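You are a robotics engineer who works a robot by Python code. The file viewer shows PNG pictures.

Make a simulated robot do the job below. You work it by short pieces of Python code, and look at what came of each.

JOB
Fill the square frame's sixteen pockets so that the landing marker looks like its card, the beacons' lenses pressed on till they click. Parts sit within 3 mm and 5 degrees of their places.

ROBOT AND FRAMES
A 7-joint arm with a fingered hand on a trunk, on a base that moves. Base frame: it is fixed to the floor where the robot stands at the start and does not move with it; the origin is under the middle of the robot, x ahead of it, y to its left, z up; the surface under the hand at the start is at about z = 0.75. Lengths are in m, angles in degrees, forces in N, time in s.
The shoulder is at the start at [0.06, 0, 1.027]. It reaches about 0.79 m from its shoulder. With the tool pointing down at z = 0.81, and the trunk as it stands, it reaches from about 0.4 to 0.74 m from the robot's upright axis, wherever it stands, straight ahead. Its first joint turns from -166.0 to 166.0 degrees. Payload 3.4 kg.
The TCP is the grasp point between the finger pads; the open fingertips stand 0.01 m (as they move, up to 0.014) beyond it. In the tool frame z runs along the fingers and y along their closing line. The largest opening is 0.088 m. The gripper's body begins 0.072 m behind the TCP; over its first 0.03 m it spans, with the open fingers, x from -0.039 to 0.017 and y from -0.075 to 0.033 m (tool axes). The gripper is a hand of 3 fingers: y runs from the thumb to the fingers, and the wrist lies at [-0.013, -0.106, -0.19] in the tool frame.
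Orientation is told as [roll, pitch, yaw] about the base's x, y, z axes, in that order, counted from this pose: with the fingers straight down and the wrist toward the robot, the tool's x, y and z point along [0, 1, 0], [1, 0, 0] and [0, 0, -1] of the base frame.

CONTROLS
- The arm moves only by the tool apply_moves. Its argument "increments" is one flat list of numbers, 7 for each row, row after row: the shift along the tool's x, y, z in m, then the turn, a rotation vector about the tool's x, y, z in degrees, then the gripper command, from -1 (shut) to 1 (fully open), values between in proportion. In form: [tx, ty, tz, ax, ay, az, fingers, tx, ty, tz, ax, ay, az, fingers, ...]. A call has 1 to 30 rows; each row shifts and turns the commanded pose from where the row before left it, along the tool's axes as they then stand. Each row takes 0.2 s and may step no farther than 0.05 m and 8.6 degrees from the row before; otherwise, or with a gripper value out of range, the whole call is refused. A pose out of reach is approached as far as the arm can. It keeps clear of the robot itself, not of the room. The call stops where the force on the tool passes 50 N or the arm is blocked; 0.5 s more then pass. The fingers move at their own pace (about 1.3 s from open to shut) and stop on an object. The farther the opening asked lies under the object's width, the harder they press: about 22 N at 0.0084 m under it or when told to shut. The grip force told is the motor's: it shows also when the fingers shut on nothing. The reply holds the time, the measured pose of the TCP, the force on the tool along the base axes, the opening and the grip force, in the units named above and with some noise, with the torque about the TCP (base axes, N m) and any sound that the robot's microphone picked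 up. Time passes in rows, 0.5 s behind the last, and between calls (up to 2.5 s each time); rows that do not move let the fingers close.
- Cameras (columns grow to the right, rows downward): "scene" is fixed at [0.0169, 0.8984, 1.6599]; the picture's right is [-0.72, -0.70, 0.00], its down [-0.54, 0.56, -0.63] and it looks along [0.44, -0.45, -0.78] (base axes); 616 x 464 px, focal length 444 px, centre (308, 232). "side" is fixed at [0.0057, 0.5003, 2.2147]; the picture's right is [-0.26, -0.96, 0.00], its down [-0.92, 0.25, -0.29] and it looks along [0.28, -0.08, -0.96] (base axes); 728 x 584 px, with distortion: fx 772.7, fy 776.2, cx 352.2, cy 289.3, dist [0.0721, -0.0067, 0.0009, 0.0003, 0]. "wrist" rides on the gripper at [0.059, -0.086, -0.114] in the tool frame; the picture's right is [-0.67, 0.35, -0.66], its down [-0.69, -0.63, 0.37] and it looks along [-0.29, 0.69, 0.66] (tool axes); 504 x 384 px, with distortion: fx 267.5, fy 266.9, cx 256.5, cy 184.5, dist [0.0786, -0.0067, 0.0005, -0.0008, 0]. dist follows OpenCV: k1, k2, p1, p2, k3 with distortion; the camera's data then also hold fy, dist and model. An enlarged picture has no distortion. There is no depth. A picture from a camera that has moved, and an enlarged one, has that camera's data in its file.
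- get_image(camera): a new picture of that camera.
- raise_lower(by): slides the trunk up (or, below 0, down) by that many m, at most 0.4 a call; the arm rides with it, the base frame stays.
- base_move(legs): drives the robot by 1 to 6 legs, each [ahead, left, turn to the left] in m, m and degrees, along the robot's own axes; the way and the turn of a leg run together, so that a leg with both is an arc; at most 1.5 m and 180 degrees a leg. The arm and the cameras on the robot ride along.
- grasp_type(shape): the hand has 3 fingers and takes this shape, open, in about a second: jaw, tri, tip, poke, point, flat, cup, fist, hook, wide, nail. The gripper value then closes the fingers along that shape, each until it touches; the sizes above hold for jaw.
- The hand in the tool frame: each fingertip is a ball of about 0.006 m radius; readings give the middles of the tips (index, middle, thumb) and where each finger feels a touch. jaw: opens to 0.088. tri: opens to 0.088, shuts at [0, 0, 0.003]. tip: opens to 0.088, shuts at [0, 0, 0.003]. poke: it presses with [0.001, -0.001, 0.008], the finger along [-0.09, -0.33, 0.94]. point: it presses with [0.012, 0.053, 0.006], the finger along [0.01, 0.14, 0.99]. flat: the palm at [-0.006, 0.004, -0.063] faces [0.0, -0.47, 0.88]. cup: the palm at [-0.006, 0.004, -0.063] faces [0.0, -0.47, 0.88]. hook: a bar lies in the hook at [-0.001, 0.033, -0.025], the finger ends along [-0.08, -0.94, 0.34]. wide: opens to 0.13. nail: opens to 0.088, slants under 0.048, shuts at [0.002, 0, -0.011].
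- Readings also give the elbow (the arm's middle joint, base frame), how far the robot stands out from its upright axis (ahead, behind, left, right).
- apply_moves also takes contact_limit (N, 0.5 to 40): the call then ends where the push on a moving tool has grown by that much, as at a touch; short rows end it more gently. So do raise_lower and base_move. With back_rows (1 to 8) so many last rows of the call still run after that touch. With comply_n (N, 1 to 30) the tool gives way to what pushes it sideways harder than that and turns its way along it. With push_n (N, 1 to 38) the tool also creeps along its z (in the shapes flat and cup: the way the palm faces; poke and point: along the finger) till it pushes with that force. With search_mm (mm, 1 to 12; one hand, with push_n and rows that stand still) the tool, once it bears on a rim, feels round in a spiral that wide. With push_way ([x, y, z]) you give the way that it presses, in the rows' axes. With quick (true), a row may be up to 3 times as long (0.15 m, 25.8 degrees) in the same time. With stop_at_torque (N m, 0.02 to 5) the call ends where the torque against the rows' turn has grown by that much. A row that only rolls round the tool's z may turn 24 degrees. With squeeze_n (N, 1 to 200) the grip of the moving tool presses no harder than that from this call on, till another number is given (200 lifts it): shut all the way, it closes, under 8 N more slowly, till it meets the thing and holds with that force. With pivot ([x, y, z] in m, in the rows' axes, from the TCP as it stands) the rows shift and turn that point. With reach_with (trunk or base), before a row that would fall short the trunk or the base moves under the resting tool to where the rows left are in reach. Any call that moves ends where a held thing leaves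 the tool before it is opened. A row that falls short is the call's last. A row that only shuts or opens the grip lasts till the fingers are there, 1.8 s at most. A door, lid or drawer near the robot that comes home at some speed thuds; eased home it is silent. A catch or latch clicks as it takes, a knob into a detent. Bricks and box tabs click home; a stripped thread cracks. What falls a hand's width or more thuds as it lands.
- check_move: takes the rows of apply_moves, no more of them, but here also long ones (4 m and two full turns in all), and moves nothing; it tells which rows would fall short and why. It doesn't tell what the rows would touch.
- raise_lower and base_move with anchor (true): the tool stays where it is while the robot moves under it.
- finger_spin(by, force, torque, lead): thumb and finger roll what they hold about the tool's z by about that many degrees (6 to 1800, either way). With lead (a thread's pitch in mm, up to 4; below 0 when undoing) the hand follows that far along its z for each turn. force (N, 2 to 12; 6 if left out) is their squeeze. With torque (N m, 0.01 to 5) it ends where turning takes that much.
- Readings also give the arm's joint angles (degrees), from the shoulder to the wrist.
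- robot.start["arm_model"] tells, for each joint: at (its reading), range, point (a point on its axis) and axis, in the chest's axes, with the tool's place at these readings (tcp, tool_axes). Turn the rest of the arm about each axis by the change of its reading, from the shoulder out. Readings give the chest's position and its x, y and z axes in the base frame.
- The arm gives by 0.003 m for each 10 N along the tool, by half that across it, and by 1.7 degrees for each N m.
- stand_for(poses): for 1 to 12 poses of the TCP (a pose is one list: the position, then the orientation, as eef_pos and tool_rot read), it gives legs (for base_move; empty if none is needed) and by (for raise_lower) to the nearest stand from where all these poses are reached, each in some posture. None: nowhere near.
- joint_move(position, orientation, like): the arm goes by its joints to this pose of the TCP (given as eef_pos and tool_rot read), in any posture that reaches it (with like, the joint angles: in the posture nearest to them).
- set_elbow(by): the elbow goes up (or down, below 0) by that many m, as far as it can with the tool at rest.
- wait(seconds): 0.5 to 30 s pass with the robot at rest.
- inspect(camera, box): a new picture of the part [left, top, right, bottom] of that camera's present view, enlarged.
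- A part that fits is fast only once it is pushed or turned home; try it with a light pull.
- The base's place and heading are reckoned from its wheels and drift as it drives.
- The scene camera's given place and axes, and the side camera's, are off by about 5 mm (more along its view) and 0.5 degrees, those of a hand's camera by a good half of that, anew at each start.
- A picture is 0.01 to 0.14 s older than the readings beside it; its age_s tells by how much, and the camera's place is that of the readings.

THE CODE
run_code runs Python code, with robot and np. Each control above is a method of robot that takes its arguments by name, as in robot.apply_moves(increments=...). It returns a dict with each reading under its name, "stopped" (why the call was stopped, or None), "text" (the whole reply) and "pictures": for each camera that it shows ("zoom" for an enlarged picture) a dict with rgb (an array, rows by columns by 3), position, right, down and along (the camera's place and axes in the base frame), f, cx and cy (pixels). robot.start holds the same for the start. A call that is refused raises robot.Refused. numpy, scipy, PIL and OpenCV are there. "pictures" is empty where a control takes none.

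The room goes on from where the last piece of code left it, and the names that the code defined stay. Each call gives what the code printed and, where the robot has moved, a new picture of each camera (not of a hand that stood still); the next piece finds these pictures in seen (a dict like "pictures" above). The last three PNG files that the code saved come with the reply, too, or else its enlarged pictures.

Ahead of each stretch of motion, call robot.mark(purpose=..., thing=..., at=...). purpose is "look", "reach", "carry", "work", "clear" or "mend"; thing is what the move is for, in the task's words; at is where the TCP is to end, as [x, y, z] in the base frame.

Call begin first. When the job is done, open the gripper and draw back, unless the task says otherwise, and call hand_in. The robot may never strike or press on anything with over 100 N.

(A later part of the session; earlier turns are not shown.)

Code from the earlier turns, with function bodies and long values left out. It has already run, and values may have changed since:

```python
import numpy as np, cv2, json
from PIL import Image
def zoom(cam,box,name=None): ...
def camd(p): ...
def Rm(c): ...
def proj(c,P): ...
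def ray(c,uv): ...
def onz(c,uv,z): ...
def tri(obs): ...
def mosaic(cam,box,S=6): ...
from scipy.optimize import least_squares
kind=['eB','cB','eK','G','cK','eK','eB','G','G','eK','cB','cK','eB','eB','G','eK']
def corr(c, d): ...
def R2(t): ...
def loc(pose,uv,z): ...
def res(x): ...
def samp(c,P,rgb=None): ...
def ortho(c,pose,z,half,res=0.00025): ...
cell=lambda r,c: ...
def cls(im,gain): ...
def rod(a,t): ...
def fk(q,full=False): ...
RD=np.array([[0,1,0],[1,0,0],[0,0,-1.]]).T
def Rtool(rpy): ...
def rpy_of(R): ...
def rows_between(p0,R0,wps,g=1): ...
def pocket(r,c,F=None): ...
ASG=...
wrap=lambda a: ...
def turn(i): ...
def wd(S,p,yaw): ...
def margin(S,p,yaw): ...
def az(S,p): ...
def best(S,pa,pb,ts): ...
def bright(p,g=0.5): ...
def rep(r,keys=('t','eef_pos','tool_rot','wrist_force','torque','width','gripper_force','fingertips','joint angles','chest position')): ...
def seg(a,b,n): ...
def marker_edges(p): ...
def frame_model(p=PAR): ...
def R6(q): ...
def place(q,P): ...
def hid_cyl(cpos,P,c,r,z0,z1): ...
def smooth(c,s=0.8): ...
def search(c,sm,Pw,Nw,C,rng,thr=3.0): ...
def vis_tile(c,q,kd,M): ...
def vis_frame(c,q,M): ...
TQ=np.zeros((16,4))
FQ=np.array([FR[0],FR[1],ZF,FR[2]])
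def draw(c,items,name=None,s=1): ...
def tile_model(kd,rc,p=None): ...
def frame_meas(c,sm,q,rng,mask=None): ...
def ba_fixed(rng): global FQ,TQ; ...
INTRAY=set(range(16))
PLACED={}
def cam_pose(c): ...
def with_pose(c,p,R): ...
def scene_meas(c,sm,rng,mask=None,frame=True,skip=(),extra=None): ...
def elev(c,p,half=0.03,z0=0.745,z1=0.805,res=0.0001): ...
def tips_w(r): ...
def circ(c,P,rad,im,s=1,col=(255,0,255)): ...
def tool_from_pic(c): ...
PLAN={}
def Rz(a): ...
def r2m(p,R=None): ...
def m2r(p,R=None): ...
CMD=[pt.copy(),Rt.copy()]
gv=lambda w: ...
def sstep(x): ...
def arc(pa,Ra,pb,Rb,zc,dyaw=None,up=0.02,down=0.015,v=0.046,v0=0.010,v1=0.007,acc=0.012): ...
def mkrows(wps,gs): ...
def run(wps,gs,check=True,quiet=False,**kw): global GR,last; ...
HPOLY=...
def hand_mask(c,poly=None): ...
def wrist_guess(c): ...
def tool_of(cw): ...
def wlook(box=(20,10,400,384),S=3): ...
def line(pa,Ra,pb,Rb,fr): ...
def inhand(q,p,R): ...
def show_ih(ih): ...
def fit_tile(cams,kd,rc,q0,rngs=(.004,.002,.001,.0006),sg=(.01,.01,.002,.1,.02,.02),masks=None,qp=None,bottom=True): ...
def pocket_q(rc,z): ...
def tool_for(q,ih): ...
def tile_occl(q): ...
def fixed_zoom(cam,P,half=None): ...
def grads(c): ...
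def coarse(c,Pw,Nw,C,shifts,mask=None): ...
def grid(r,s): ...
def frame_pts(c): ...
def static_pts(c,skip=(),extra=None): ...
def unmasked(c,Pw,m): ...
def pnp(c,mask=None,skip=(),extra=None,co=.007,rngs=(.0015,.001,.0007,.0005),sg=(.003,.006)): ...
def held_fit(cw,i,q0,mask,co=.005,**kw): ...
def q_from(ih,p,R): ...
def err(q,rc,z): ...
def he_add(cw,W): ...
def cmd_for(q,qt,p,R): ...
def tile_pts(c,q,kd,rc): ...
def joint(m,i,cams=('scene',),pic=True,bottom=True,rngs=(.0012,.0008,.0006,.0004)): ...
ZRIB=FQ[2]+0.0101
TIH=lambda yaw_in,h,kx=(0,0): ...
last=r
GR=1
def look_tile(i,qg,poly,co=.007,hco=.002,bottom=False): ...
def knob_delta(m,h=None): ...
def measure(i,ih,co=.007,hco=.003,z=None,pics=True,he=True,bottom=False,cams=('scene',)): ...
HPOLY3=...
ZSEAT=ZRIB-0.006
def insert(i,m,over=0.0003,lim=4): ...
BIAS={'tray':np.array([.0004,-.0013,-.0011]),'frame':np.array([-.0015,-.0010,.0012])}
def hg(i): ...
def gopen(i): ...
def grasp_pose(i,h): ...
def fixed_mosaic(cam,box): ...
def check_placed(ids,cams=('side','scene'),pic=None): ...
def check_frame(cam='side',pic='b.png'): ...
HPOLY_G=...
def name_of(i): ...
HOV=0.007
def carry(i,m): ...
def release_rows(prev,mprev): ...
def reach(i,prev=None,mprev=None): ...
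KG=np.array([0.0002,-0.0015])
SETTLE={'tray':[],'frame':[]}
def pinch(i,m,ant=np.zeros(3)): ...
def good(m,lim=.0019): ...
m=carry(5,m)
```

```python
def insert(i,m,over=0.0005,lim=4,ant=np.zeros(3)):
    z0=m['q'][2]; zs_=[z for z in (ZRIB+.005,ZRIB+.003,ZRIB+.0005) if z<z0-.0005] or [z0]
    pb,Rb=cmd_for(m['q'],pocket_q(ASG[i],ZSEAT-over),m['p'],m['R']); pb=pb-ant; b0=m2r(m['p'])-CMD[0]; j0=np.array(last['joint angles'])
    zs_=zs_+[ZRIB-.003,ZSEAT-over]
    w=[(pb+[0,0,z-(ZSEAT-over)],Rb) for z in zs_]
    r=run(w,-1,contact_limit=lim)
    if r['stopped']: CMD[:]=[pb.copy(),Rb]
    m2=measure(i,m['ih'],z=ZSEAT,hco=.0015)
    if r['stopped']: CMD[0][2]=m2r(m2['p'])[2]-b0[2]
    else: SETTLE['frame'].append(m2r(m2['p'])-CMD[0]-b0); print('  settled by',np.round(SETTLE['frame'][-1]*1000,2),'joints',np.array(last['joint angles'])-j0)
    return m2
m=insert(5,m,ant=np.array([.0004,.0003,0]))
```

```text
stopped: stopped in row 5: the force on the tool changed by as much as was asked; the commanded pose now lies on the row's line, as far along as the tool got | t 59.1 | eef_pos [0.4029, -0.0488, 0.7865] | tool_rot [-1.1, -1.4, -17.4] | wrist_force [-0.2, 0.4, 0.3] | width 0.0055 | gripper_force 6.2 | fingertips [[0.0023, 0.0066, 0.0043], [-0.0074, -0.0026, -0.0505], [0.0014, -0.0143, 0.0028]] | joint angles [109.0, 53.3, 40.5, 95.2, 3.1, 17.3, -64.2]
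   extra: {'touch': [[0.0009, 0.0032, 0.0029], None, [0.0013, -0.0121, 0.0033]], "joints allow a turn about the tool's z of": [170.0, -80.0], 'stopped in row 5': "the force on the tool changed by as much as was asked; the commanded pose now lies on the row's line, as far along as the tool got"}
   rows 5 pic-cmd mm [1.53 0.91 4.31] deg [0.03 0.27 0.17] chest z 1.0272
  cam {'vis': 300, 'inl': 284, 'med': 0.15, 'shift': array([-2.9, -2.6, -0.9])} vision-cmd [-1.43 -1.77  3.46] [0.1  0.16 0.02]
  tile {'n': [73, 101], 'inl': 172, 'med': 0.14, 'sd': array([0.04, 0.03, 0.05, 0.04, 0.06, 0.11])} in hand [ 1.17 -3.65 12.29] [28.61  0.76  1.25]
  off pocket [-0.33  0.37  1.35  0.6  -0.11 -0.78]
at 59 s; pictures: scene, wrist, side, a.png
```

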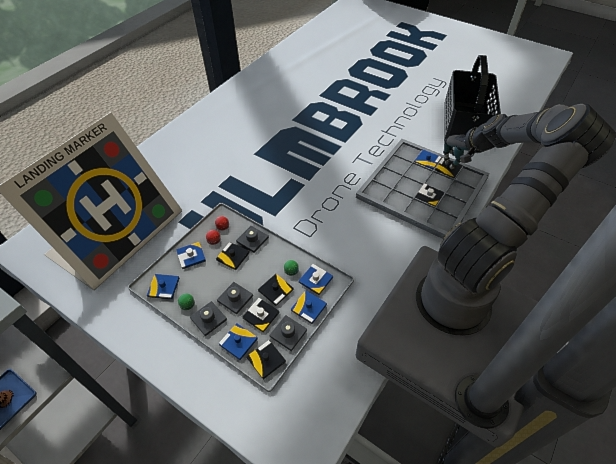

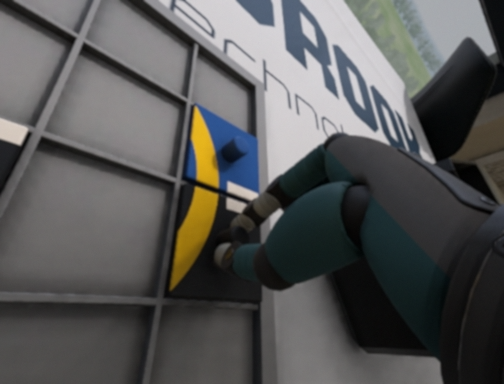

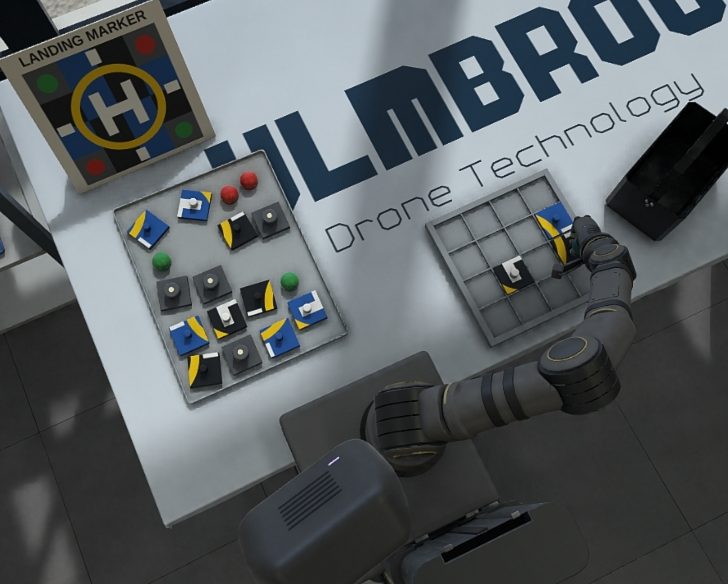

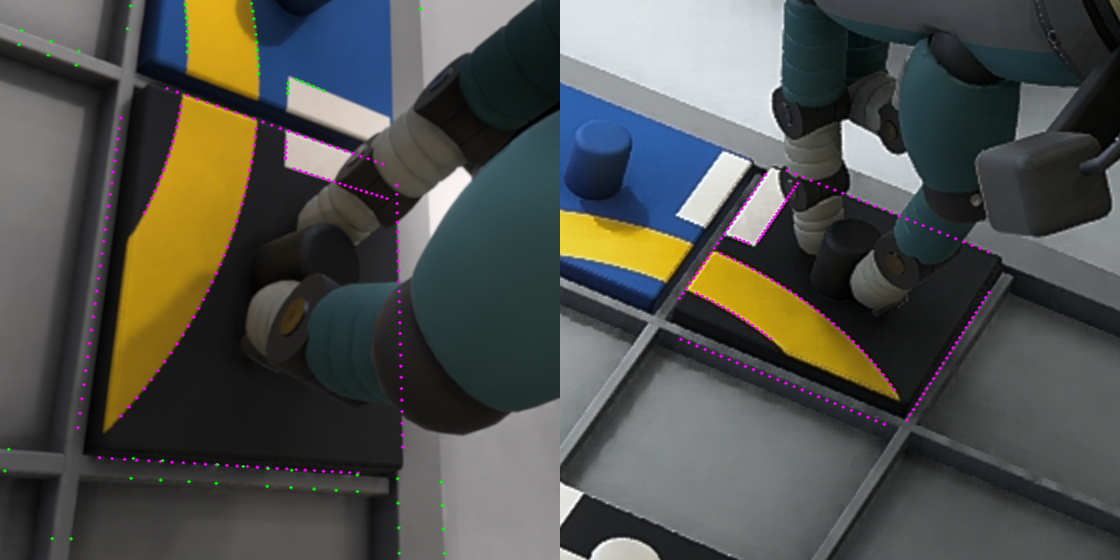

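```python
m=reach(1,5,m)
assert np.abs(m['ih'][0][:2]).max()<0.005
m=pinch(1,m,ant=np.array([.0002,-.0008,-.0004]))
assert good(m)
m=carry(1,m)
```

```text
stopped: None | t 66.5 | eef_pos [0.6857, 0.6507, 0.7783] | tool_rot [0.2, -0.2, 14.1] | wrist_force [-0.5, -0.2, -0.6] | width 0.0306 | gripper_force 0.0 | fingertips [[0.0008, 0.0209, 0.003], [-0.0075, -0.0035, -0.0401], [0.0, -0.0227, 0.0036]] | joint angles [-23.4, 60.1, -10.2, 67.3, -3.8, 17.1, 20.2]
   extra: {"joints allow a turn about the tool's z of": [50.0, -60.0]}
   rows 26 pic-cmd mm [ 0.93 -0.09  3.87] deg [ 0.16 -0.06 -0.07] chest z 1.0268
  cam {'vis': 81, 'inl': 80, 'med': 0.11, 'shift': array([ 0.7, -2.4, -1.3])} vision-cmd [ 1.5  -2.07  2.29] [0.29 0.04 0.01]
  tile {'n': [67], 'inl': 61, 'med': 0.1, 'sd': array([0.05, 0.02, 0.06, 0.04, 0.24, 0.09])} moved [ 0.36 -0.   -0.21] -0.15 in hand [ 2.1  -1.94 15.92] [54.23  0.07 -0.65]
  placed 5 (2, 3) [-0.37  0.46  0.22  0.06  0.14  0.14] [102, 114] 205
  frame moved mm/deg [-0.01 -0.01] -0.0 748
stopped: None | t 68.9 | eef_pos [0.6851, 0.6543, 0.7767] | tool_rot [0.2, -0.2, 14.1] | wrist_force [0.1, -0.3, 1.0] | width 0.0102 | gripper_force 5.5 | fingertips [[0.0004, 0.0103, 0.0042], [-0.0068, -0.0022, -0.0449], [0.0, -0.0121, 0.0022]] | joint angles [-24.0, 60.5, -10.6, 67.4, -3.8, 16.8, 20.8]
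   extra: {'touch': [[0.0001, 0.0084, 0.0045], None, [-0.0017, -0.0078, 0.003]], "joints allow a turn about the tool's z of": [50.0, -60.0]}
   rows 3 pic-cmd mm [0.62 0.78 3.8 ] deg [ 0.05 -0.02  0.01] chest z 1.0268
  cam {'vis': 85, 'inl': 84, 'med': 0.13, 'shift': array([-0.2, -3.6, -1.3])} vision-cmd [ 0.33 -2.28  2.3 ] [0.28 0.01 0.03]
  tile {'n': [73, 77], 'inl': 135, 'med': 0.22, 'sd': array([0.05, 0.02, 0.05, 0.04, 0.14, 0.09])} in hand [-1.51  0.16 13.1 ] [55.57  0.02  0.1 ]
  settled by [-1.17 -0.21  0.01] joints [-0.6  0.4 -0.4  0.1  0.  -0.3  0.6]
stopped: None | t 74.7 | eef_pos [0.3893, 0.0163, 0.8012] | tool_rot [-0.2, 0.0, -44.8] | wrist_force [-0.4, 0.3, -0.4] | width 0.0108 | gripper_force 6.3 | fingertips [[0.001, 0.0108, 0.0025], [-0.0067, -0.0026, -0.0488], [0.0014, -0.012, 0.0029]] | joint angles [90.8, 30.7, 23.2, 120.5, 1.4, -4.6, -21.1]
   extra: {'touch': [[0.0, 0.0081, 0.003], None, [-0.0011, -0.0077, 0.0028]], "joints allow a turn about the tool's z of": [200.0, -190.0]}
   rows 23 pic-cmd mm [-0.42 -1.75  3.74] deg [-0.14  0.12  0.29] chest z 1.0263
  cam {'vis': 385, 'inl': 360, 'med': 0.14, 'shift': array([-1.8, -1.5, -0.5])} vision-cmd [-2.12 -3.09  3.19] [-0.05 -0.09  0.13]
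  tile {'n': [73, 107], 'inl': 178, 'med': 0.08, 'sd': array([0.02, 0.04, 0.04, 0.04, 0.08, 0.08])} in hand [-0.93  0.17 12.78] [51.84 -0.26  0.47]
  off pocket [ 0.65 -0.47  8.73 -3.6   0.02 -0.54]
at 75 s; pictures: scene, wrist, side, b.png, a.png
```

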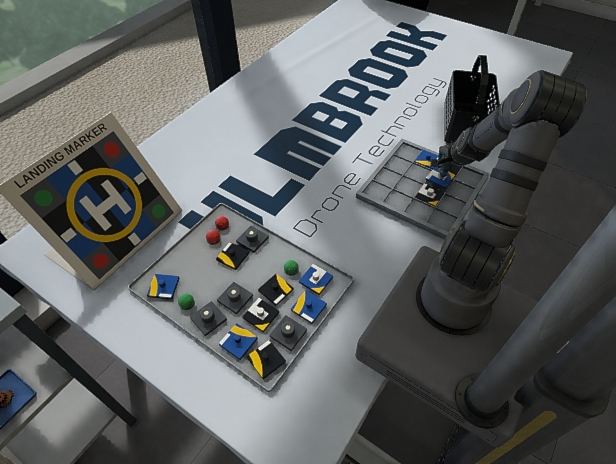

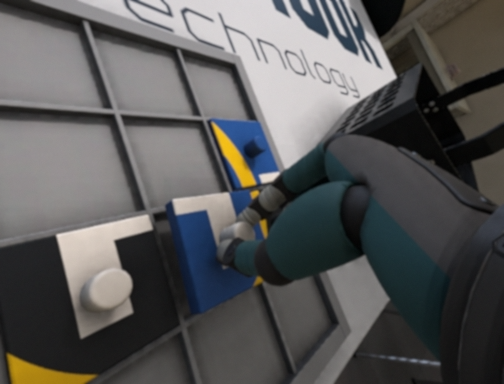

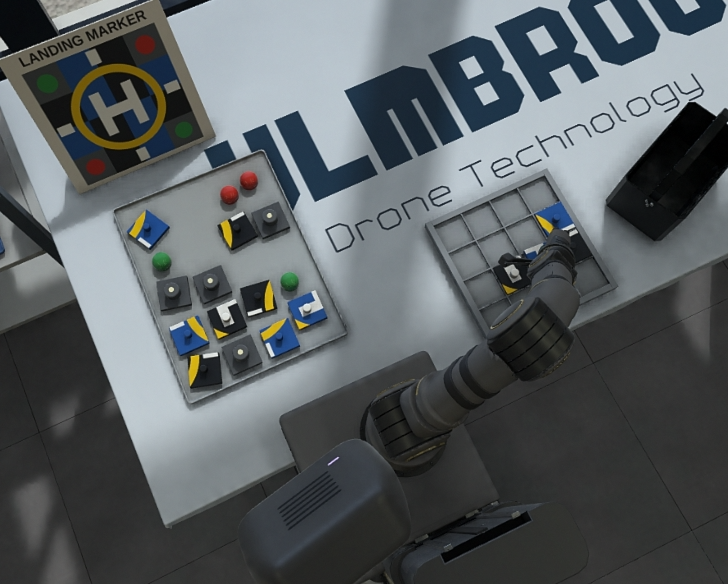

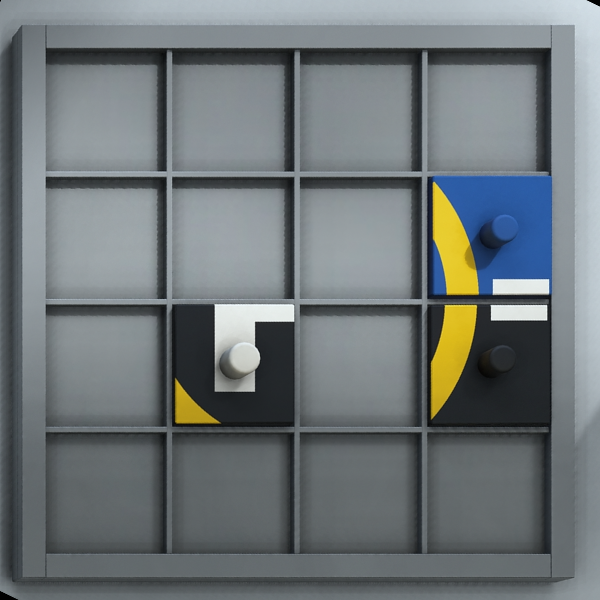

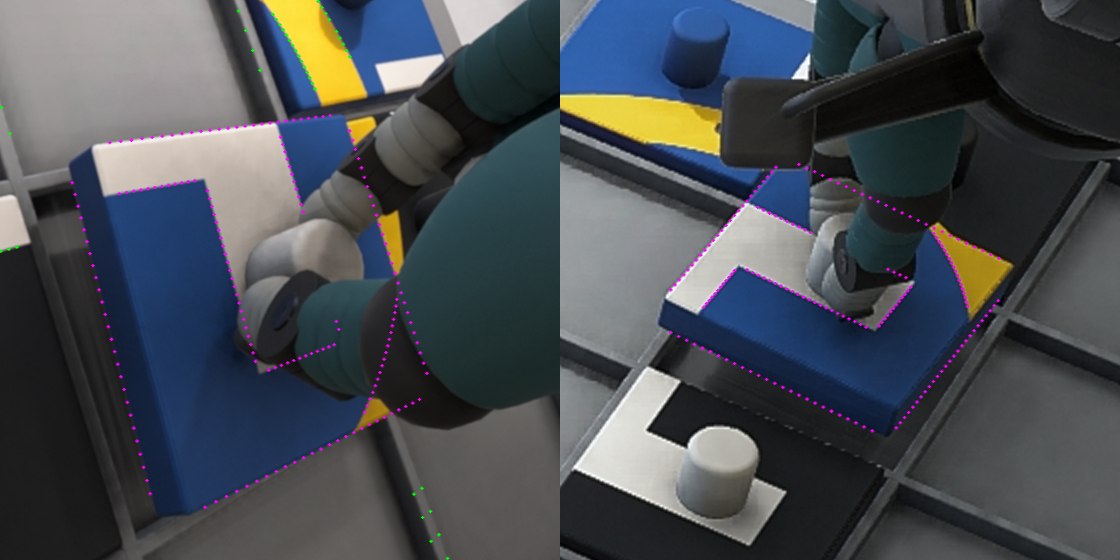

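```python
m=insert(1,m,ant=np.array([.0004,.0005,0]))
```

```text
stopped: None | t 76.2 | eef_pos [0.3879, 0.0168, 0.786] | tool_rot [-0.5, 0.4, -41.5] | wrist_force [-1.6, -0.5, -0.1] | width 0.0109 | gripper_force 6.2 | fingertips [[0.001, 0.0108, 0.0025], [-0.0067, -0.0026, -0.0488], [0.0014, -0.012, 0.0029]] | joint angles [93.6, 34.3, 25.5, 119.5, -2.0, -5.2, -23.3]
   extra: {'touch': [[-0.0005, 0.008, 0.0029], None, [0.0004, -0.0083, 0.0036]], "joints allow a turn about the tool's z of": [200.0, -190.0]}
   rows 5 pic-cmd mm [-0.15 -0.79  5.12] deg [-0.11  0.01  0.05] chest z 1.0263
  cam {'vis': 363, 'inl': 333, 'med': 0.14, 'shift': array([-1. , -1.1, -0.3])} vision-cmd [-1.11 -1.6   4.57] [ 0.07 -0.1  -0.06]
  tile {'n': [71, 107], 'inl': 167, 'med': 0.25, 'sd': array([0.02, 0.04, 0.05, 0.05, 0.12, 0.11])} in hand [-0.95 -0.8  11.45] [51.84  0.41 -0.59]
  off pocket [-0.12  1.64  2.2  -0.19 -0.25  1.2 ]
  settled by [1.01 1.48 1.37] joints [ 2.8  3.6  2.3 -1.  -3.4 -0.6 -2.2]
at 76 s; pictures: scene, wrist, side, a.png
```

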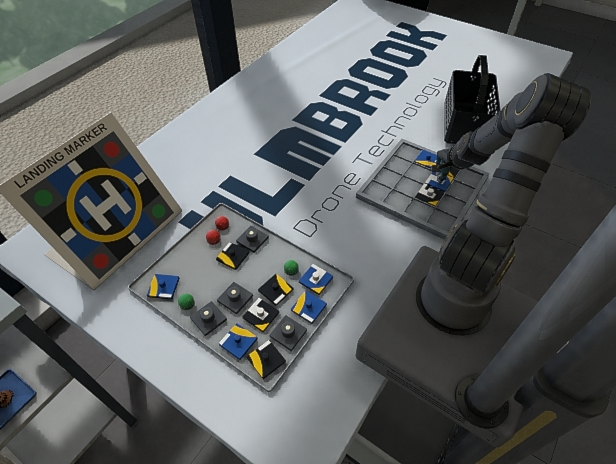

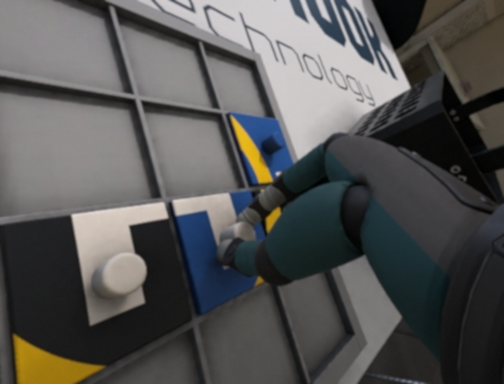

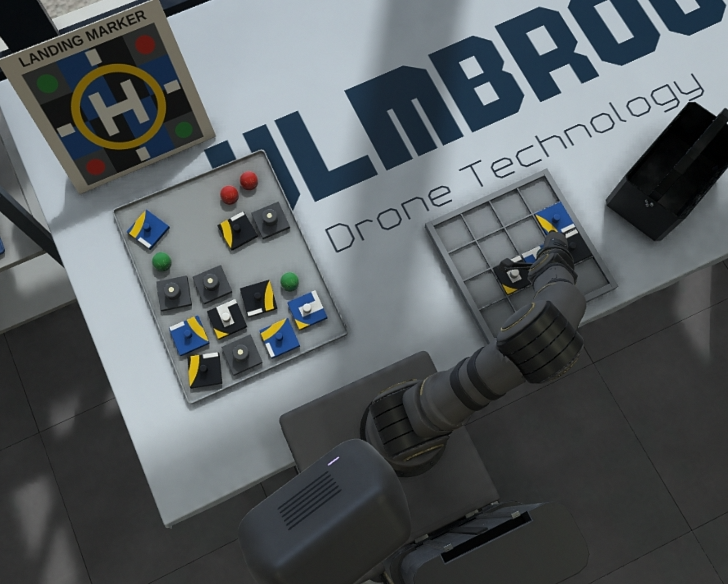

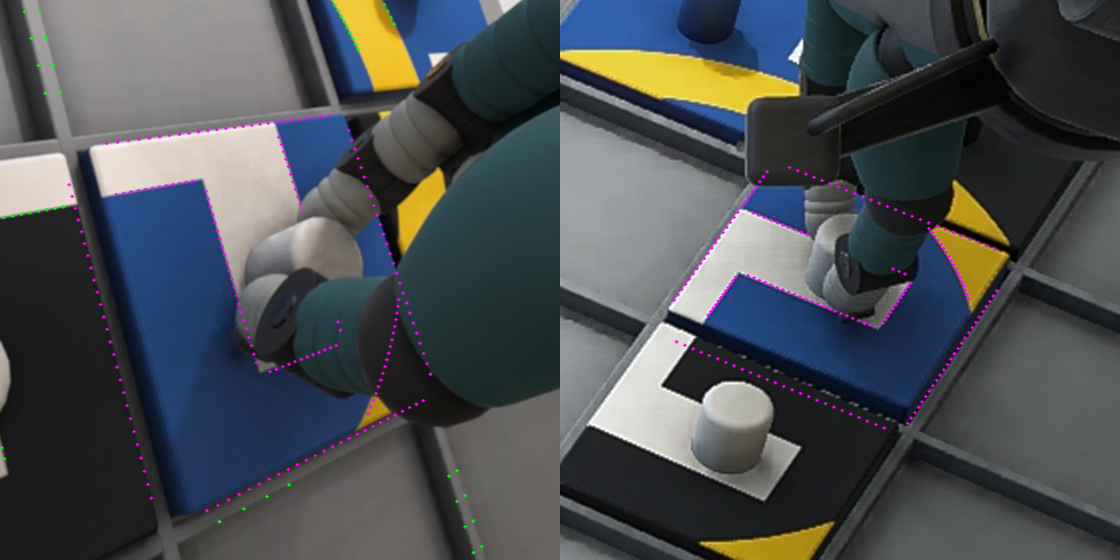

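```python
d=check_frame(); check_placed([6],cams=('side',))
m1=measure(1,m['ih'],z=ZSEAT,hco=.0015,cams=(),pics=False,he=False)
m1=measure(1,m1['ih'],z=ZSEAT,hco=.0015,he=False)
```

```text
frame moved mm/deg [-0.01 -0.01] 0.0 608
  placed 6 (1, 3) [ 0.34 -0.26  0.29 -0.11 -0.09  0.34] [115] 115
  cam {'vis': 359, 'inl': 325, 'med': 0.15, 'shift': array([-1. , -1.1, -0.3])} vision-cmd [-1.1  -1.61  4.56] [ 0.07 -0.1  -0.05]
  tile {'n': [74], 'inl': 74, 'med': 0.15, 'sd': array([0.03, 0.04, 0.06, 0.04, 0.21, 0.22])} in hand [-0.69 -1.4  10.39] [51.75  0.76 -1.31]
  off pocket [-0.39  2.22  3.26 -0.29 -0.54  1.93]
  cam {'vis': 359, 'inl': 323, 'med': 0.15, 'shift': array([-1. , -1.1, -0.3])} vision-cmd [-1.1  -1.6   4.57] [ 0.07 -0.09 -0.06]
  tile {'n': [71, 103], 'inl': 168, 'med': 0.23, 'sd': array([0.02, 0.04, 0.05, 0.05, 0.12, 0.11])} in hand [-0.96 -0.8  11.45] [51.85  0.33 -0.56]
  off pocket [-0.12  1.63  2.2  -0.18 -0.27  1.12]
at 76 s; pictures: b.png, a.png
```

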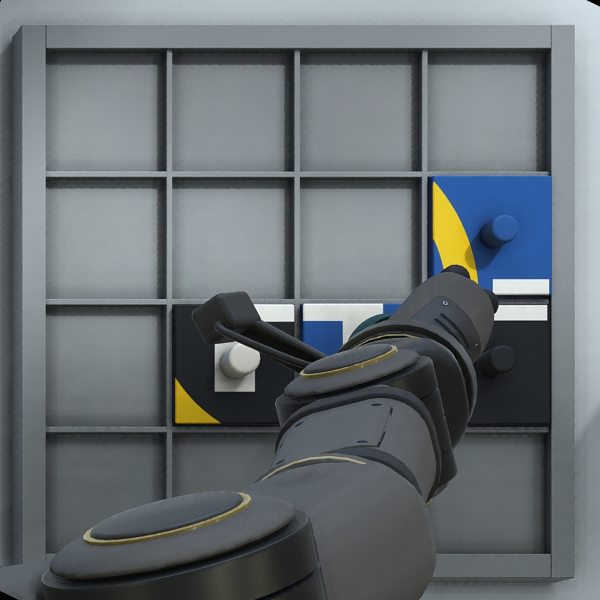

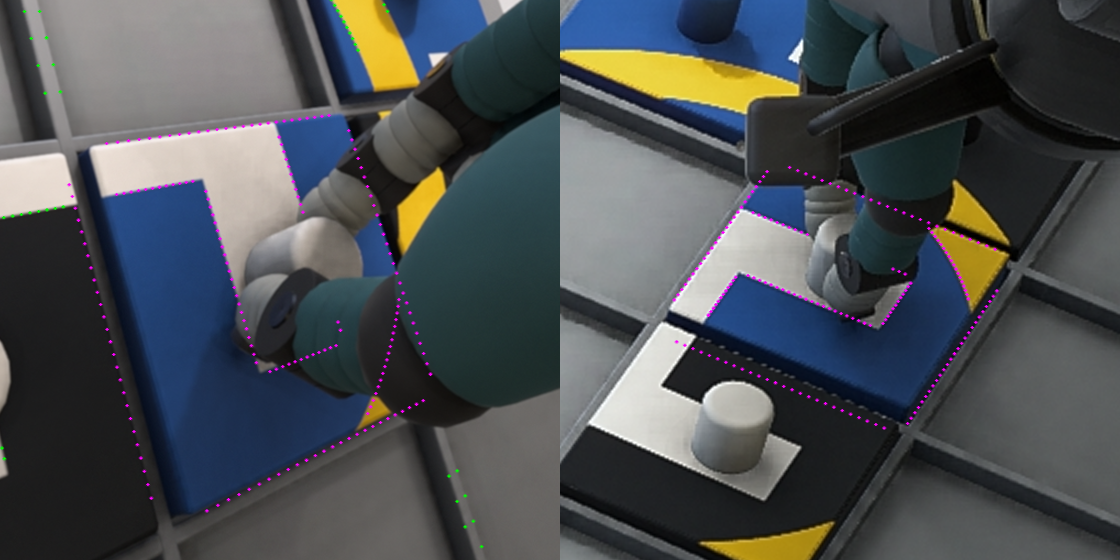

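```python
m['q']=np.r_[pocket_q(ASG[1],0)[:2]+[.0004,.0007],ZSEAT+.001,FQ[3],0,0]
def carry(i,m):
    ih=m['ih']; iha=(ih[0],Rz(np.radians(+2.0))@ih[1])     # the pinch settles by about -2 deg (tool z is down)
    pb,Rb=m2r(*tool_for(pocket_q(ASG[i],ZRIB+HOV),iha)); pb=pb-BIAS['frame']
    for v1,ac in ((.003,.010),(.007,.012),(.010,.016)):
        w=arc(*CMD,pb,Rb,0.835,dyaw=PLAN[i][1],up=0.03,down=0.025,v0=0.006,v1=v1,acc=ac)
        if len(w)<=30: break
    robot.mark(purpose='carry',thing=name_of(i),at=(pb-[0,0,HOV+.006]).tolist())
    r=run(w,-1); INTRAY.discard(i)
    m=measure(i,iha,z=ZRIB,hco=.002,cams=('scene','side')); BIAS['frame']=m2r(m['p'])-CMD[0]
    return m
print(show_ih(m['ih']),show_ih((m['ih'][0],Rz(np.radians(2.0))@m['ih'][1])))
m=reach(2,1,m)
assert np.abs(m['ih'][0][:2]).max()<0.005
m=pinch(2,m,ant=np.array([0,-.0006,-.0003]))
assert good(m)
m=carry(2,m)
```

```text
(array([-0.95, -0.8 , 11.45]), array([51.84,  0.41, -0.59])) (array([-0.95, -0.8 , 11.45]), array([49.84,  0.43, -0.58]))
stopped: None | t 81.9 | eef_pos [0.6076, 0.5828, 0.7791] | tool_rot [0.2, 0.0, 72.2] | wrist_force [0.0, -0.4, -0.1] | width 0.0307 | gripper_force 0.1 | fingertips [[-0.0006, 0.0218, 0.0032], [-0.0071, -0.0028, -0.0385], [0.0005, -0.0233, 0.0029]] | joint angles [33.0, 66.3, 52.6, 84.3, -23.3, 30.2, -53.8]
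   extra: {"joints allow a turn about the tool's z of": [170.0, -60.0]}
   rows 22 pic-cmd mm [0.32 1.69 2.8 ] deg [0.03 0.15 0.09] chest z 1.0265
  cam {'vis': 140, 'inl': 115, 'med': 0.24, 'shift': array([-0.4, -3.1,  0.1])} vision-cmd [ 0.02 -1.52  2.89] [ 0.11  0.2  -0.09]
  tile {'n': [29], 'inl': 29, 'med': 0.06, 'sd': array([0.09, 0.13, 0.2 , 0.12, 0.11, 0.11])} moved [-0.35  0.21  0.01] -0.19 in hand [-1.04 -1.49 16.09] [33.47  0.04 -0.23]
  placed 1 (2, 2) [ 0.5   0.35 -0.65 -0.21 -0.3   0.52] [131, 4] 133
  frame moved mm/deg [-0.   -0.01] -0.01 669
stopped: None | t 84.2 | eef_pos [0.6091, 0.5825, 0.7764] | tool_rot [0.2, 0.0, 72.2] | wrist_force [-0.7, 0.3, 0.0] | width 0.0082 | gripper_force 6.2 | fingertips [[0.0005, 0.0106, 0.0035], [-0.0069, -0.0023, -0.0449], [0.0009, -0.0108, 0.0036]] | joint angles [32.7, 66.8, 52.5, 83.7, -23.4, 30.2, -54.0]
   extra: {'touch': [[-0.0004, 0.0085, 0.0037], None, [0.0013, -0.0057, 0.0028]], "joints allow a turn about the tool's z of": [160.0, -50.0]}
   rows 3 pic-cmd mm [1.46 1.48 4.7 ] deg [0.03 0.13 0.12] chest z 1.0265
  cam {'vis': 135, 'inl': 111, 'med': 0.26, 'shift': array([-1.2, -2.8, -1.6])} vision-cmd [ 0.38 -1.52  3.09] [ 0.12  0.23 -0.13]
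  tile {'n': [40, 84], 'inl': 119, 'med': 0.12, 'sd': array([0.05, 0.02, 0.04, 0.06, 0.1 , 0.1 ])} in hand [ 0.33  0.67 12.72] [33.31 -0.17 -0.41]
  settled by [0.36 0.   0.21] joints [-0.3  0.5 -0.1 -0.6 -0.1  0.  -0.2]
stopped: None | t 89.6 | eef_pos [0.3136, 0.0668, 0.8001] | tool_rot [0.6, 0.4, -20.7] | wrist_force [0.2, 0.2, -1.3] | width 0.0099 | gripper_force 5.3 | fingertips [[0.0005, 0.0106, 0.0035], [-0.0067, -0.0014, -0.0486], [0.001, -0.0101, 0.0015]] | joint angles [128.3, 31.1, 45.7, 131.5, 56.5, 11.7, -114.3]
   extra: {'touch': [[0.0002, 0.0089, 0.0033], None, [0.0011, -0.0058, 0.0034]], "joints allow a turn about the tool's z of": [10.0, -180.0]}
   rows 21 pic-cmd mm [0.99 0.7  6.46] deg [0.04 0.21 0.13] chest z 1.0267
  cam {'vis': 545, 'inl': 486, 'med': 0.15, 'shift': array([-1.9, -3. , -1.3])} vision-cmd [-0.69 -1.93  4.98] [ 0.29  0.   -0.04]
  tile {'n': [33, 73, 42], 'inl': 143, 'med': 0.16, 'sd': array([0.03, 0.09, 0.07, 0.12, 0.15, 0.14])} in hand [ 1.29  0.3  12.29] [26.48  2.98 -0.69]
  off pocket [ 1.43  2.25  9.23 -4.87  1.15  3.03]
at 90 s; pictures: scene, wrist, side, b.png, a.png
```

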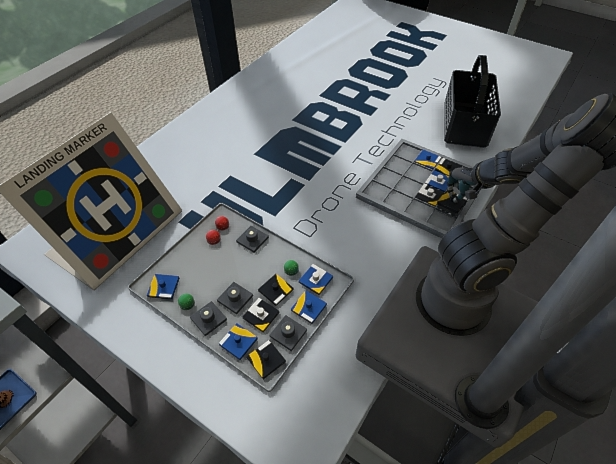

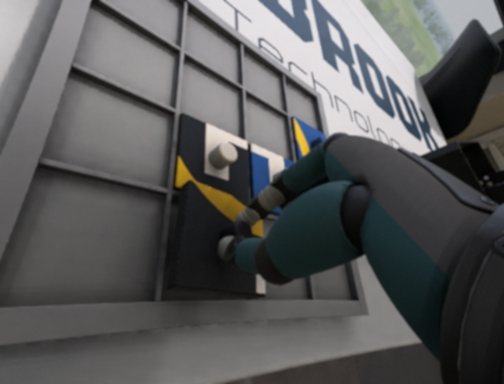

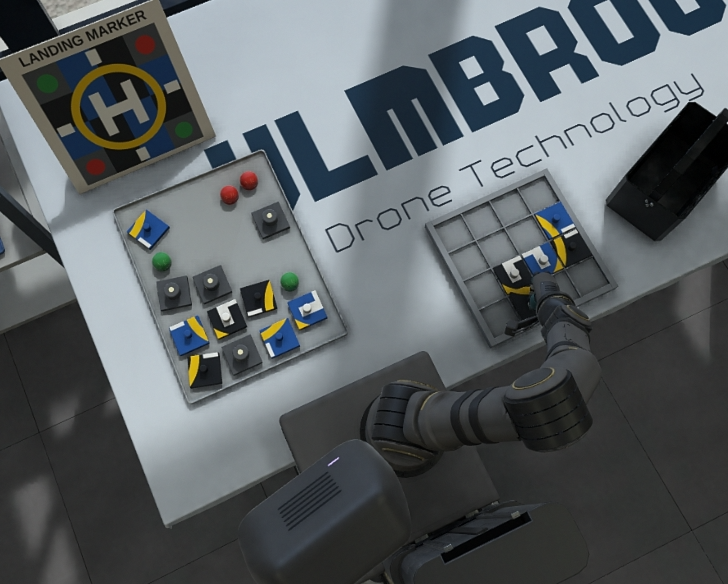

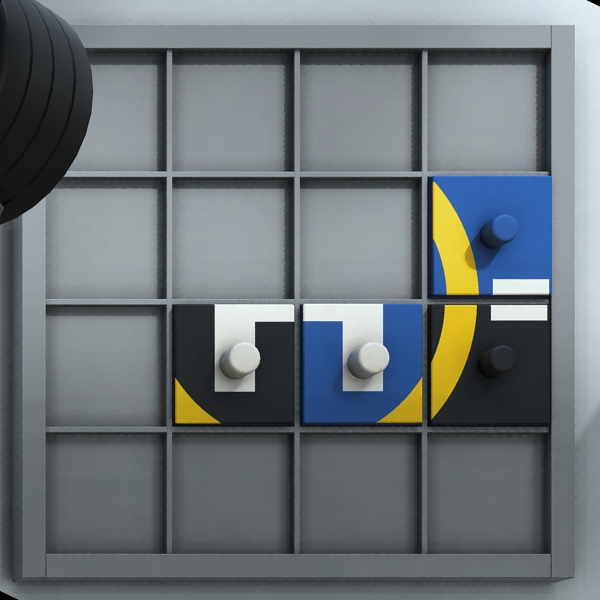

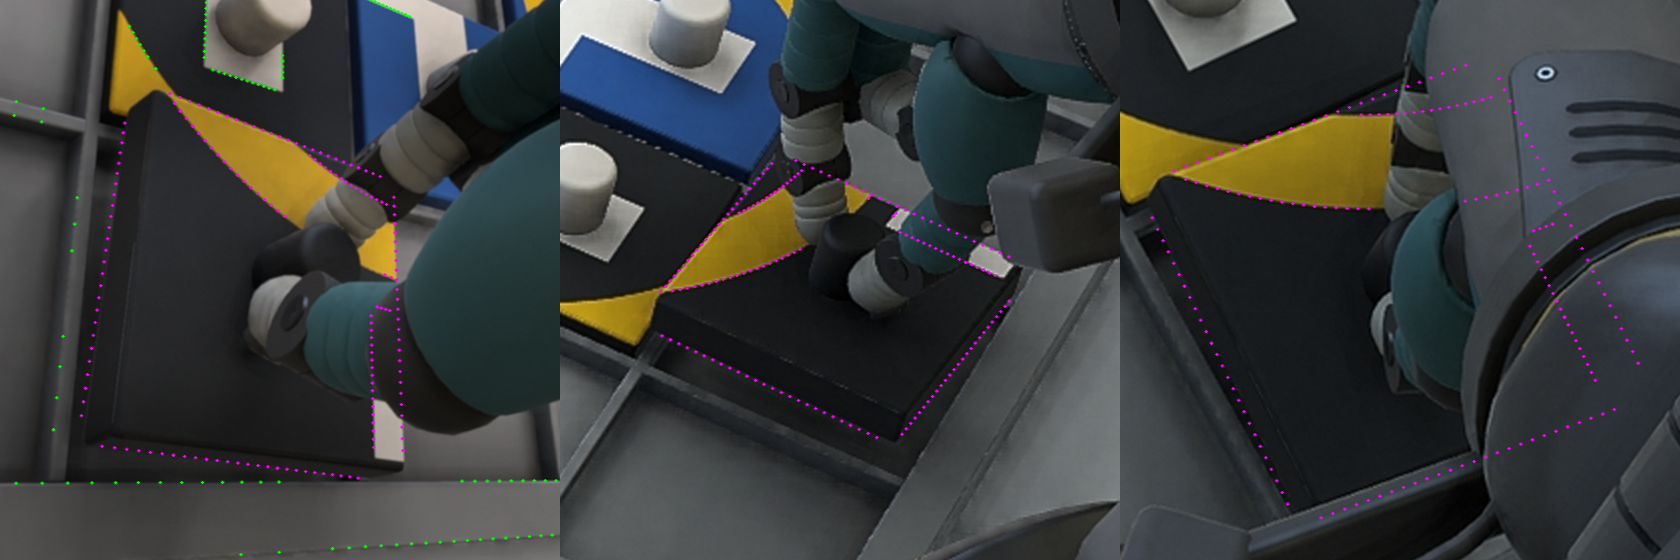

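```python
def logsm(c):
    if 'lg' not in c: c['lg']=(70*np.log(cv2.GaussianBlur(c['rgb'].astype(np.float32),(0,0),1.0)+12)).astype(np.float32)
    return c['lg']
def fit2(cams,masks,i,q0,qp,sg,rngs=(.0015,.001,.0007,.0005),bottom=True):
    q=np.array(q0,float); sg=np.array(sg); kd,rc=kind[i],ASG[i]
    for rng in rngs:
        ob=[]
        for c,mk in zip(cams,masks):
            P,N,C,K=tile_pts(c,q,kd,rc); C=C.copy(); C[K==0]=np.where(C[K==0][:,2:3]<0,[1,.8,-.3] if kd[1]=='K' else [1,.45,-.9],[1,1,1] if kd[-1]=='K' else [1,.6,.25]) if kd!='G' else C[K==0]
            Pw=place(q,P); u,n,sc,ok=search(c,logsm(c),Pw,N@R6(q).T,C,rng,thr=2.2); ok&=unmasked(c,Pw,mk)
            if not bottom: ok&=K!=6
            w=np.where(K==0,1,np.where(K==6,.6,.8))
            ob.append((c,P[ok],u[ok],n[ok],w[ok],np.median(sc)))
        f=lambda q: np.concatenate([((proj(c,place(q,P))-u)*n).sum(1)*w for c,P,u,n,w,_ in ob if len(P)])
        fs=max(.35,rng*ob[0][5]*.2)
        s=least_squares(lambda q: np.r_[(lambda e:np.sign(e)*fs*np.sqrt(np.log1p((e/fs)**2)))(f(q)),(q-qp)/sg*.5],q,x_scale=[.001]*3+[.02]*3); q=s.x
    e=f(q); sd_=np.sqrt(np.diag(np.linalg.inv(s.jac.T@s.jac)))*.3
    return q,dict(n=[len(o[1]) for o in ob],score=round(float(np.exp(-.5*(e/.4)**2).sum()-.5*np.sum(((q-qp)/sg)**2)),1),med=round(float(np.median(np.abs(e))),2),sd=np.round(np.r_[sd_[:3]*1000,np.degrees(sd_[3:])],2))
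def show(cams,q,i,cw=None,name='a.png',half=280):
    ims=[]
    for c in cams:
        s=1.1 if c['position'][2]<1.3 else 2; b=dict(c); b['rgb']=bright(c,.55)
        im=draw(b,[(place(q,tile_pts(c,q,kind[i],ASG[i])[0]),(255,0,255))],s=s); u=(proj(c,[q[:3]])[0]*s).astype(int)
        im=np.pad(im,((half,half),(half,half),(0,0))); ims.append(im[u[1]:u[1]+2*half,u[0]:u[0]+2*half])
    Image.fromarray(np.hstack(ims)).save(name)
def best_fit(cams,mks,i,qp,bottom,sg=(.0015,.0015,.0008,.06,.03,.03),dys=(0,-2,2,-4,4,-6),hco=.002):
    out=[]; G=np.vstack([grid(hco,.0005)+[0,0,dz] for dz in(-.0005,.0005)])
    for dy in np.radians(dys):
        q=qp+[0,0,0,dy,0,0]; s=0
        for c,mk in zip(cams,mks):
            P,N,C,K=tile_pts(c,q,kind[i],ASG[i]); k=(K!=6)|bottom; s=s+coarse(c,place(q,P[k]),N[k]@R6(q).T,C[k],G,mk)*(1 if c is cams[0] else .5)
        out.append(fit2(cams,mks,i,q+np.r_[G[s.argmax()],0,0,0],qp,sg,bottom=bottom))
    out.sort(key=lambda o:-o[1]['score']); return out
cw=m['cw']; zs=[fixed_zoom(cn,m['q'][:3]) for cn in ('scene','side')]; mks=[hand_mask(cw,HPOLY3),None,None]
qp=q_from((np.array([.0007,.0005,.0127]),RD.T@Rz(np.radians(30))),m['p'],m['R'])
for bt in (False,True):
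    out=best_fit([cw]+zs,mks,2,qp,bt)
    for q,inf in out: print(bt,err(q,ASG[2],ZRIB),inf)
q=out[0][0]; print(show_ih(inhand(q,m['p'],m['R']))); show([cw]+zs,q,2)
```

```text
False [ 1.42  2.75  8.64 -5.28  0.6   1.46] {'n': [36, 29, 28], 'score': 74.4, 'med': 0.17, 'sd': array([0.04, 0.08, 0.1 , 0.14, 0.16, 0.21])}
False [ 1.59  2.48  9.08 -4.54  0.94  2.64] {'n': [30, 36, 29], 'score': 67.0, 'med': 0.21, 'sd': array([0.04, 0.1 , 0.09, 0.12, 0.18, 0.18])}
False [ 1.5   2.19  8.21 -4.43  1.13  0.55] {'n': [35, 32, 26], 'score': 65.2, 'med': 0.25, 'sd': array([0.04, 0.09, 0.12, 0.14, 0.16, 0.24])}
False [ 1.48  2.22  8.34 -4.48  1.02  0.82] {'n': [34, 32, 24], 'score': 64.6, 'med': 0.23, 'sd': array([0.04, 0.09, 0.12, 0.13, 0.15, 0.24])}
False [ 1.36  3.12  9.62 -5.48  0.21  3.11] {'n': [30, 36, 24], 'score': 61.7, 'med': 0.21, 'sd': array([0.04, 0.1 , 0.09, 0.15, 0.17, 0.17])}
False [ 3.26 -0.94  7.92 -0.06  1.47  2.54] {'n': [11, 22, 18], 'score': 32.8, 'med': 0.18, 'sd': array([0.07, 0.12, 0.13, 0.15, 0.2 , 0.25])}
True [ 1.74  1.19  8.16 -3.41  2.18  2.07] {'n': [45, 70, 30], 'score': 102.4, 'med': 0.27, 'sd': array([0.04, 0.05, 0.07, 0.08, 0.1 , 0.13])}
True [ 1.75  1.18  8.14 -3.29  2.26  1.96] {'n': [45, 68, 27], 'score': 97.5, 'med': 0.29, 'sd': array([0.04, 0.05, 0.07, 0.08, 0.11, 0.12])}
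True [ 1.32  3.03  8.86 -5.66  0.35  1.67] {'n': [43, 48, 32], 'score': 93.7, 'med': 0.15, 'sd': array([0.03, 0.07, 0.1 , 0.08, 0.11, 0.18])}
True [ 1.88  1.16  8.22 -2.37  2.5   1.23] {'n': [37, 69, 30], 'score': 91.5, 'med': 0.19, 'sd': array([0.04, 0.06, 0.08, 0.11, 0.1 , 0.16])}
True [ 1.31  3.15  8.78 -6.05 -0.07  1.53] {'n': [42, 45, 40], 'score': 89.2, 'med': 0.24, 'sd': array([0.04, 0.06, 0.12, 0.09, 0.14, 0.21])}
True [ 2.02  4.5   9.79 -1.    1.48  3.03] {'n': [22, 46, 46], 'score': 71.1, 'med': 0.25, 'sd': array([0.04, 0.04, 0.09, 0.09, 0.16, 0.18])}
(array([ 0.4 ,  0.97, 13.35]), array([27.91,  2.45,  0.61]))
at 90 s; pictures: a.png
```

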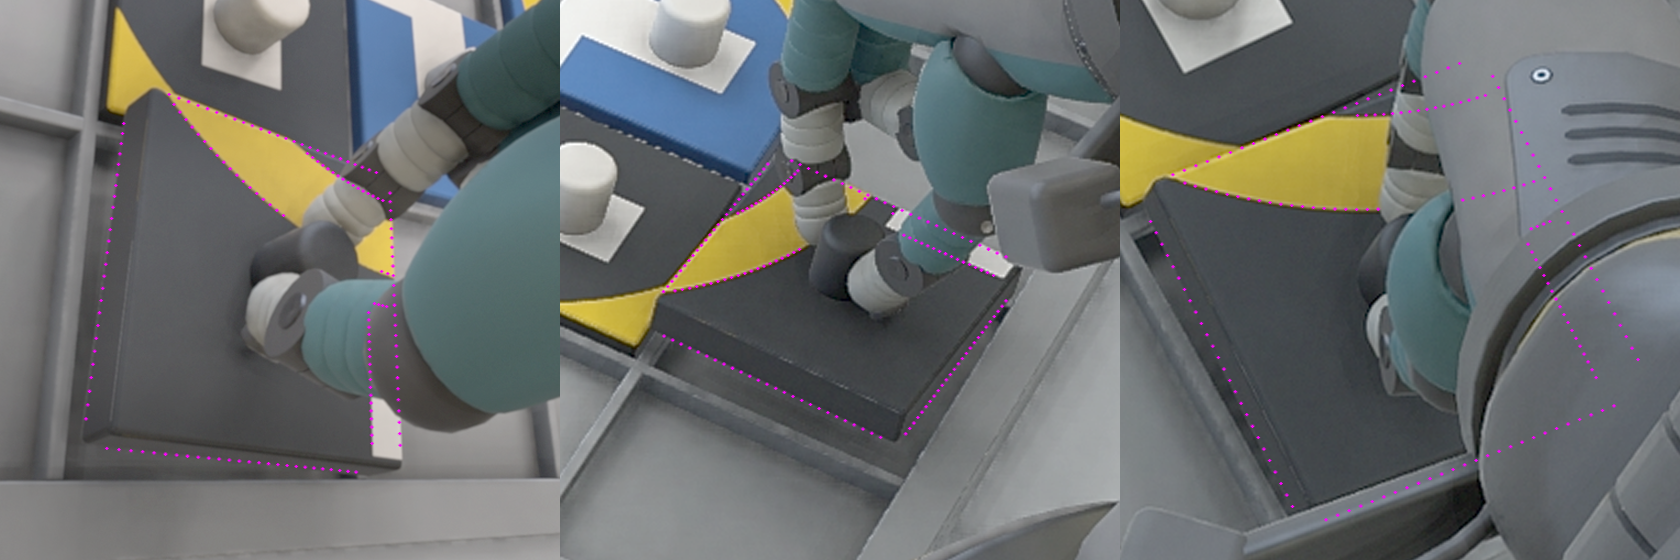

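```python
res_=[]
G=np.vstack([grid(.003,.0006)+[0,0,dz] for dz in(-.001,0,.001)])
for dy in (-8,-6,-4,-2,0):
  for tx in (-6,-3,0,3,6):
    for ty in (-6,-3,0,3,6):
        q=qp+np.r_[0,0,0,np.radians([dy,tx,ty])]; s=0
        for c,mk in zip([cw]+zs[:1],mks):
            P,N,C,K=tile_pts(c,q,kind[2],ASG[2]); s=s+coarse(c,place(q,P),N@R6(q).T,C,G,mk)
        res_.append((s.max(),q+np.r_[G[s.argmax()],0,0,0]))
res_.sort(key=lambda o:-o[0]); out=[]
for s,q in res_[:8]:
    q2,inf=fit2([cw]+zs,mks,2,q,qp,(.003,.003,.002,.1,.1,.1)); out.append((q2,inf)); print(round(s,3),err(q,ASG[2],ZRIB),err(q2,ASG[2],ZRIB),inf)
out.sort(key=lambda o:-o[1]['score']); q=out[0][0]; print(show_ih(inhand(q,m['p'],m['R'])))
b=dict(cw); b['rgb']=bright(cw,.55); draw(b,[(place(q,tile_pts(cw,q,kind[2],ASG[2])[0]),(255,0,255)),(cw['obs'][0],(0,255,0))],'b.png',1.3)
show(zs,q,2)
```

```text
0.564 [ 3.21  1.03  7.81 -5.35  0.74  6.  ] [ 3.51  1.3   7.93 -4.27  1.66  5.67] {'n': [57, 62, 25], 'score': 99.2, 'med': 0.29, 'sd': array([0.03, 0.06, 0.11, 0.07, 0.11, 0.16])}
0.559 [ 3.21  1.63  7.81 -3.35  3.74  6.  ] [ 3.82  0.74  6.38 -3.82  3.21  6.53] {'n': [47, 58, 19], 'score': 77.6, 'med': 0.37, 'sd': array([0.03, 0.07, 0.1 , 0.07, 0.14, 0.14])}
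0.549 [ 1.41  1.63  8.81 -3.35  3.74  3.  ] [ 1.73  1.2   8.16 -3.27  2.28  1.98] {'n': [45, 62, 24], 'score': 91.1, 'med': 0.3, 'sd': array([0.04, 0.05, 0.08, 0.09, 0.11, 0.13])}
0.548 [ 1.41  1.03  8.81 -5.35  0.74  3.  ] [ 1.74  1.19  8.14 -3.45  2.03  2.  ] {'n': [46, 70, 28], 'score': 97.6, 'med': 0.31, 'sd': array([0.04, 0.05, 0.07, 0.08, 0.1 , 0.13])}
0.545 [ 2.01  1.03  7.81 -1.35  3.74  0.  ] [ 1.91  1.06  7.56 -2.45  3.85  1.28] {'n': [47, 61, 32], 'score': 94.0, 'med': 0.24, 'sd': array([0.04, 0.06, 0.1 , 0.1 , 0.15, 0.19])}
0.541 [ 3.21  1.03  7.81 -3.35  0.74  3.  ] [ 3.57  1.13  7.65 -4.31  1.52  5.3 ] {'n': [58, 63, 22], 'score': 101.5, 'med': 0.27, 'sd': array([0.03, 0.06, 0.09, 0.07, 0.11, 0.13])}
0.537 [ 2.61  1.03  7.81 -1.35  3.74  3.  ] [ 2.11  0.87  7.09 -1.48  4.75  0.42] {'n': [46, 61, 33], 'score': 97.7, 'med': 0.23, 'sd': array([0.04, 0.06, 0.09, 0.09, 0.11, 0.17])}
0.534 [ 2.01  1.63  8.81 -7.35  0.74  6.  ] [ 2.14  1.86  8.93 -6.61  2.25  5.52] {'n': [24, 65, 20], 'score': 77.3, 'med': 0.21, 'sd': array([0.05, 0.06, 0.08, 0.11, 0.09, 0.14])}
(array([ 0.99,  2.7 , 13.85]), array([27.06,  5.23, -1.16]))
at 90 s; pictures: b.png, a.png
```

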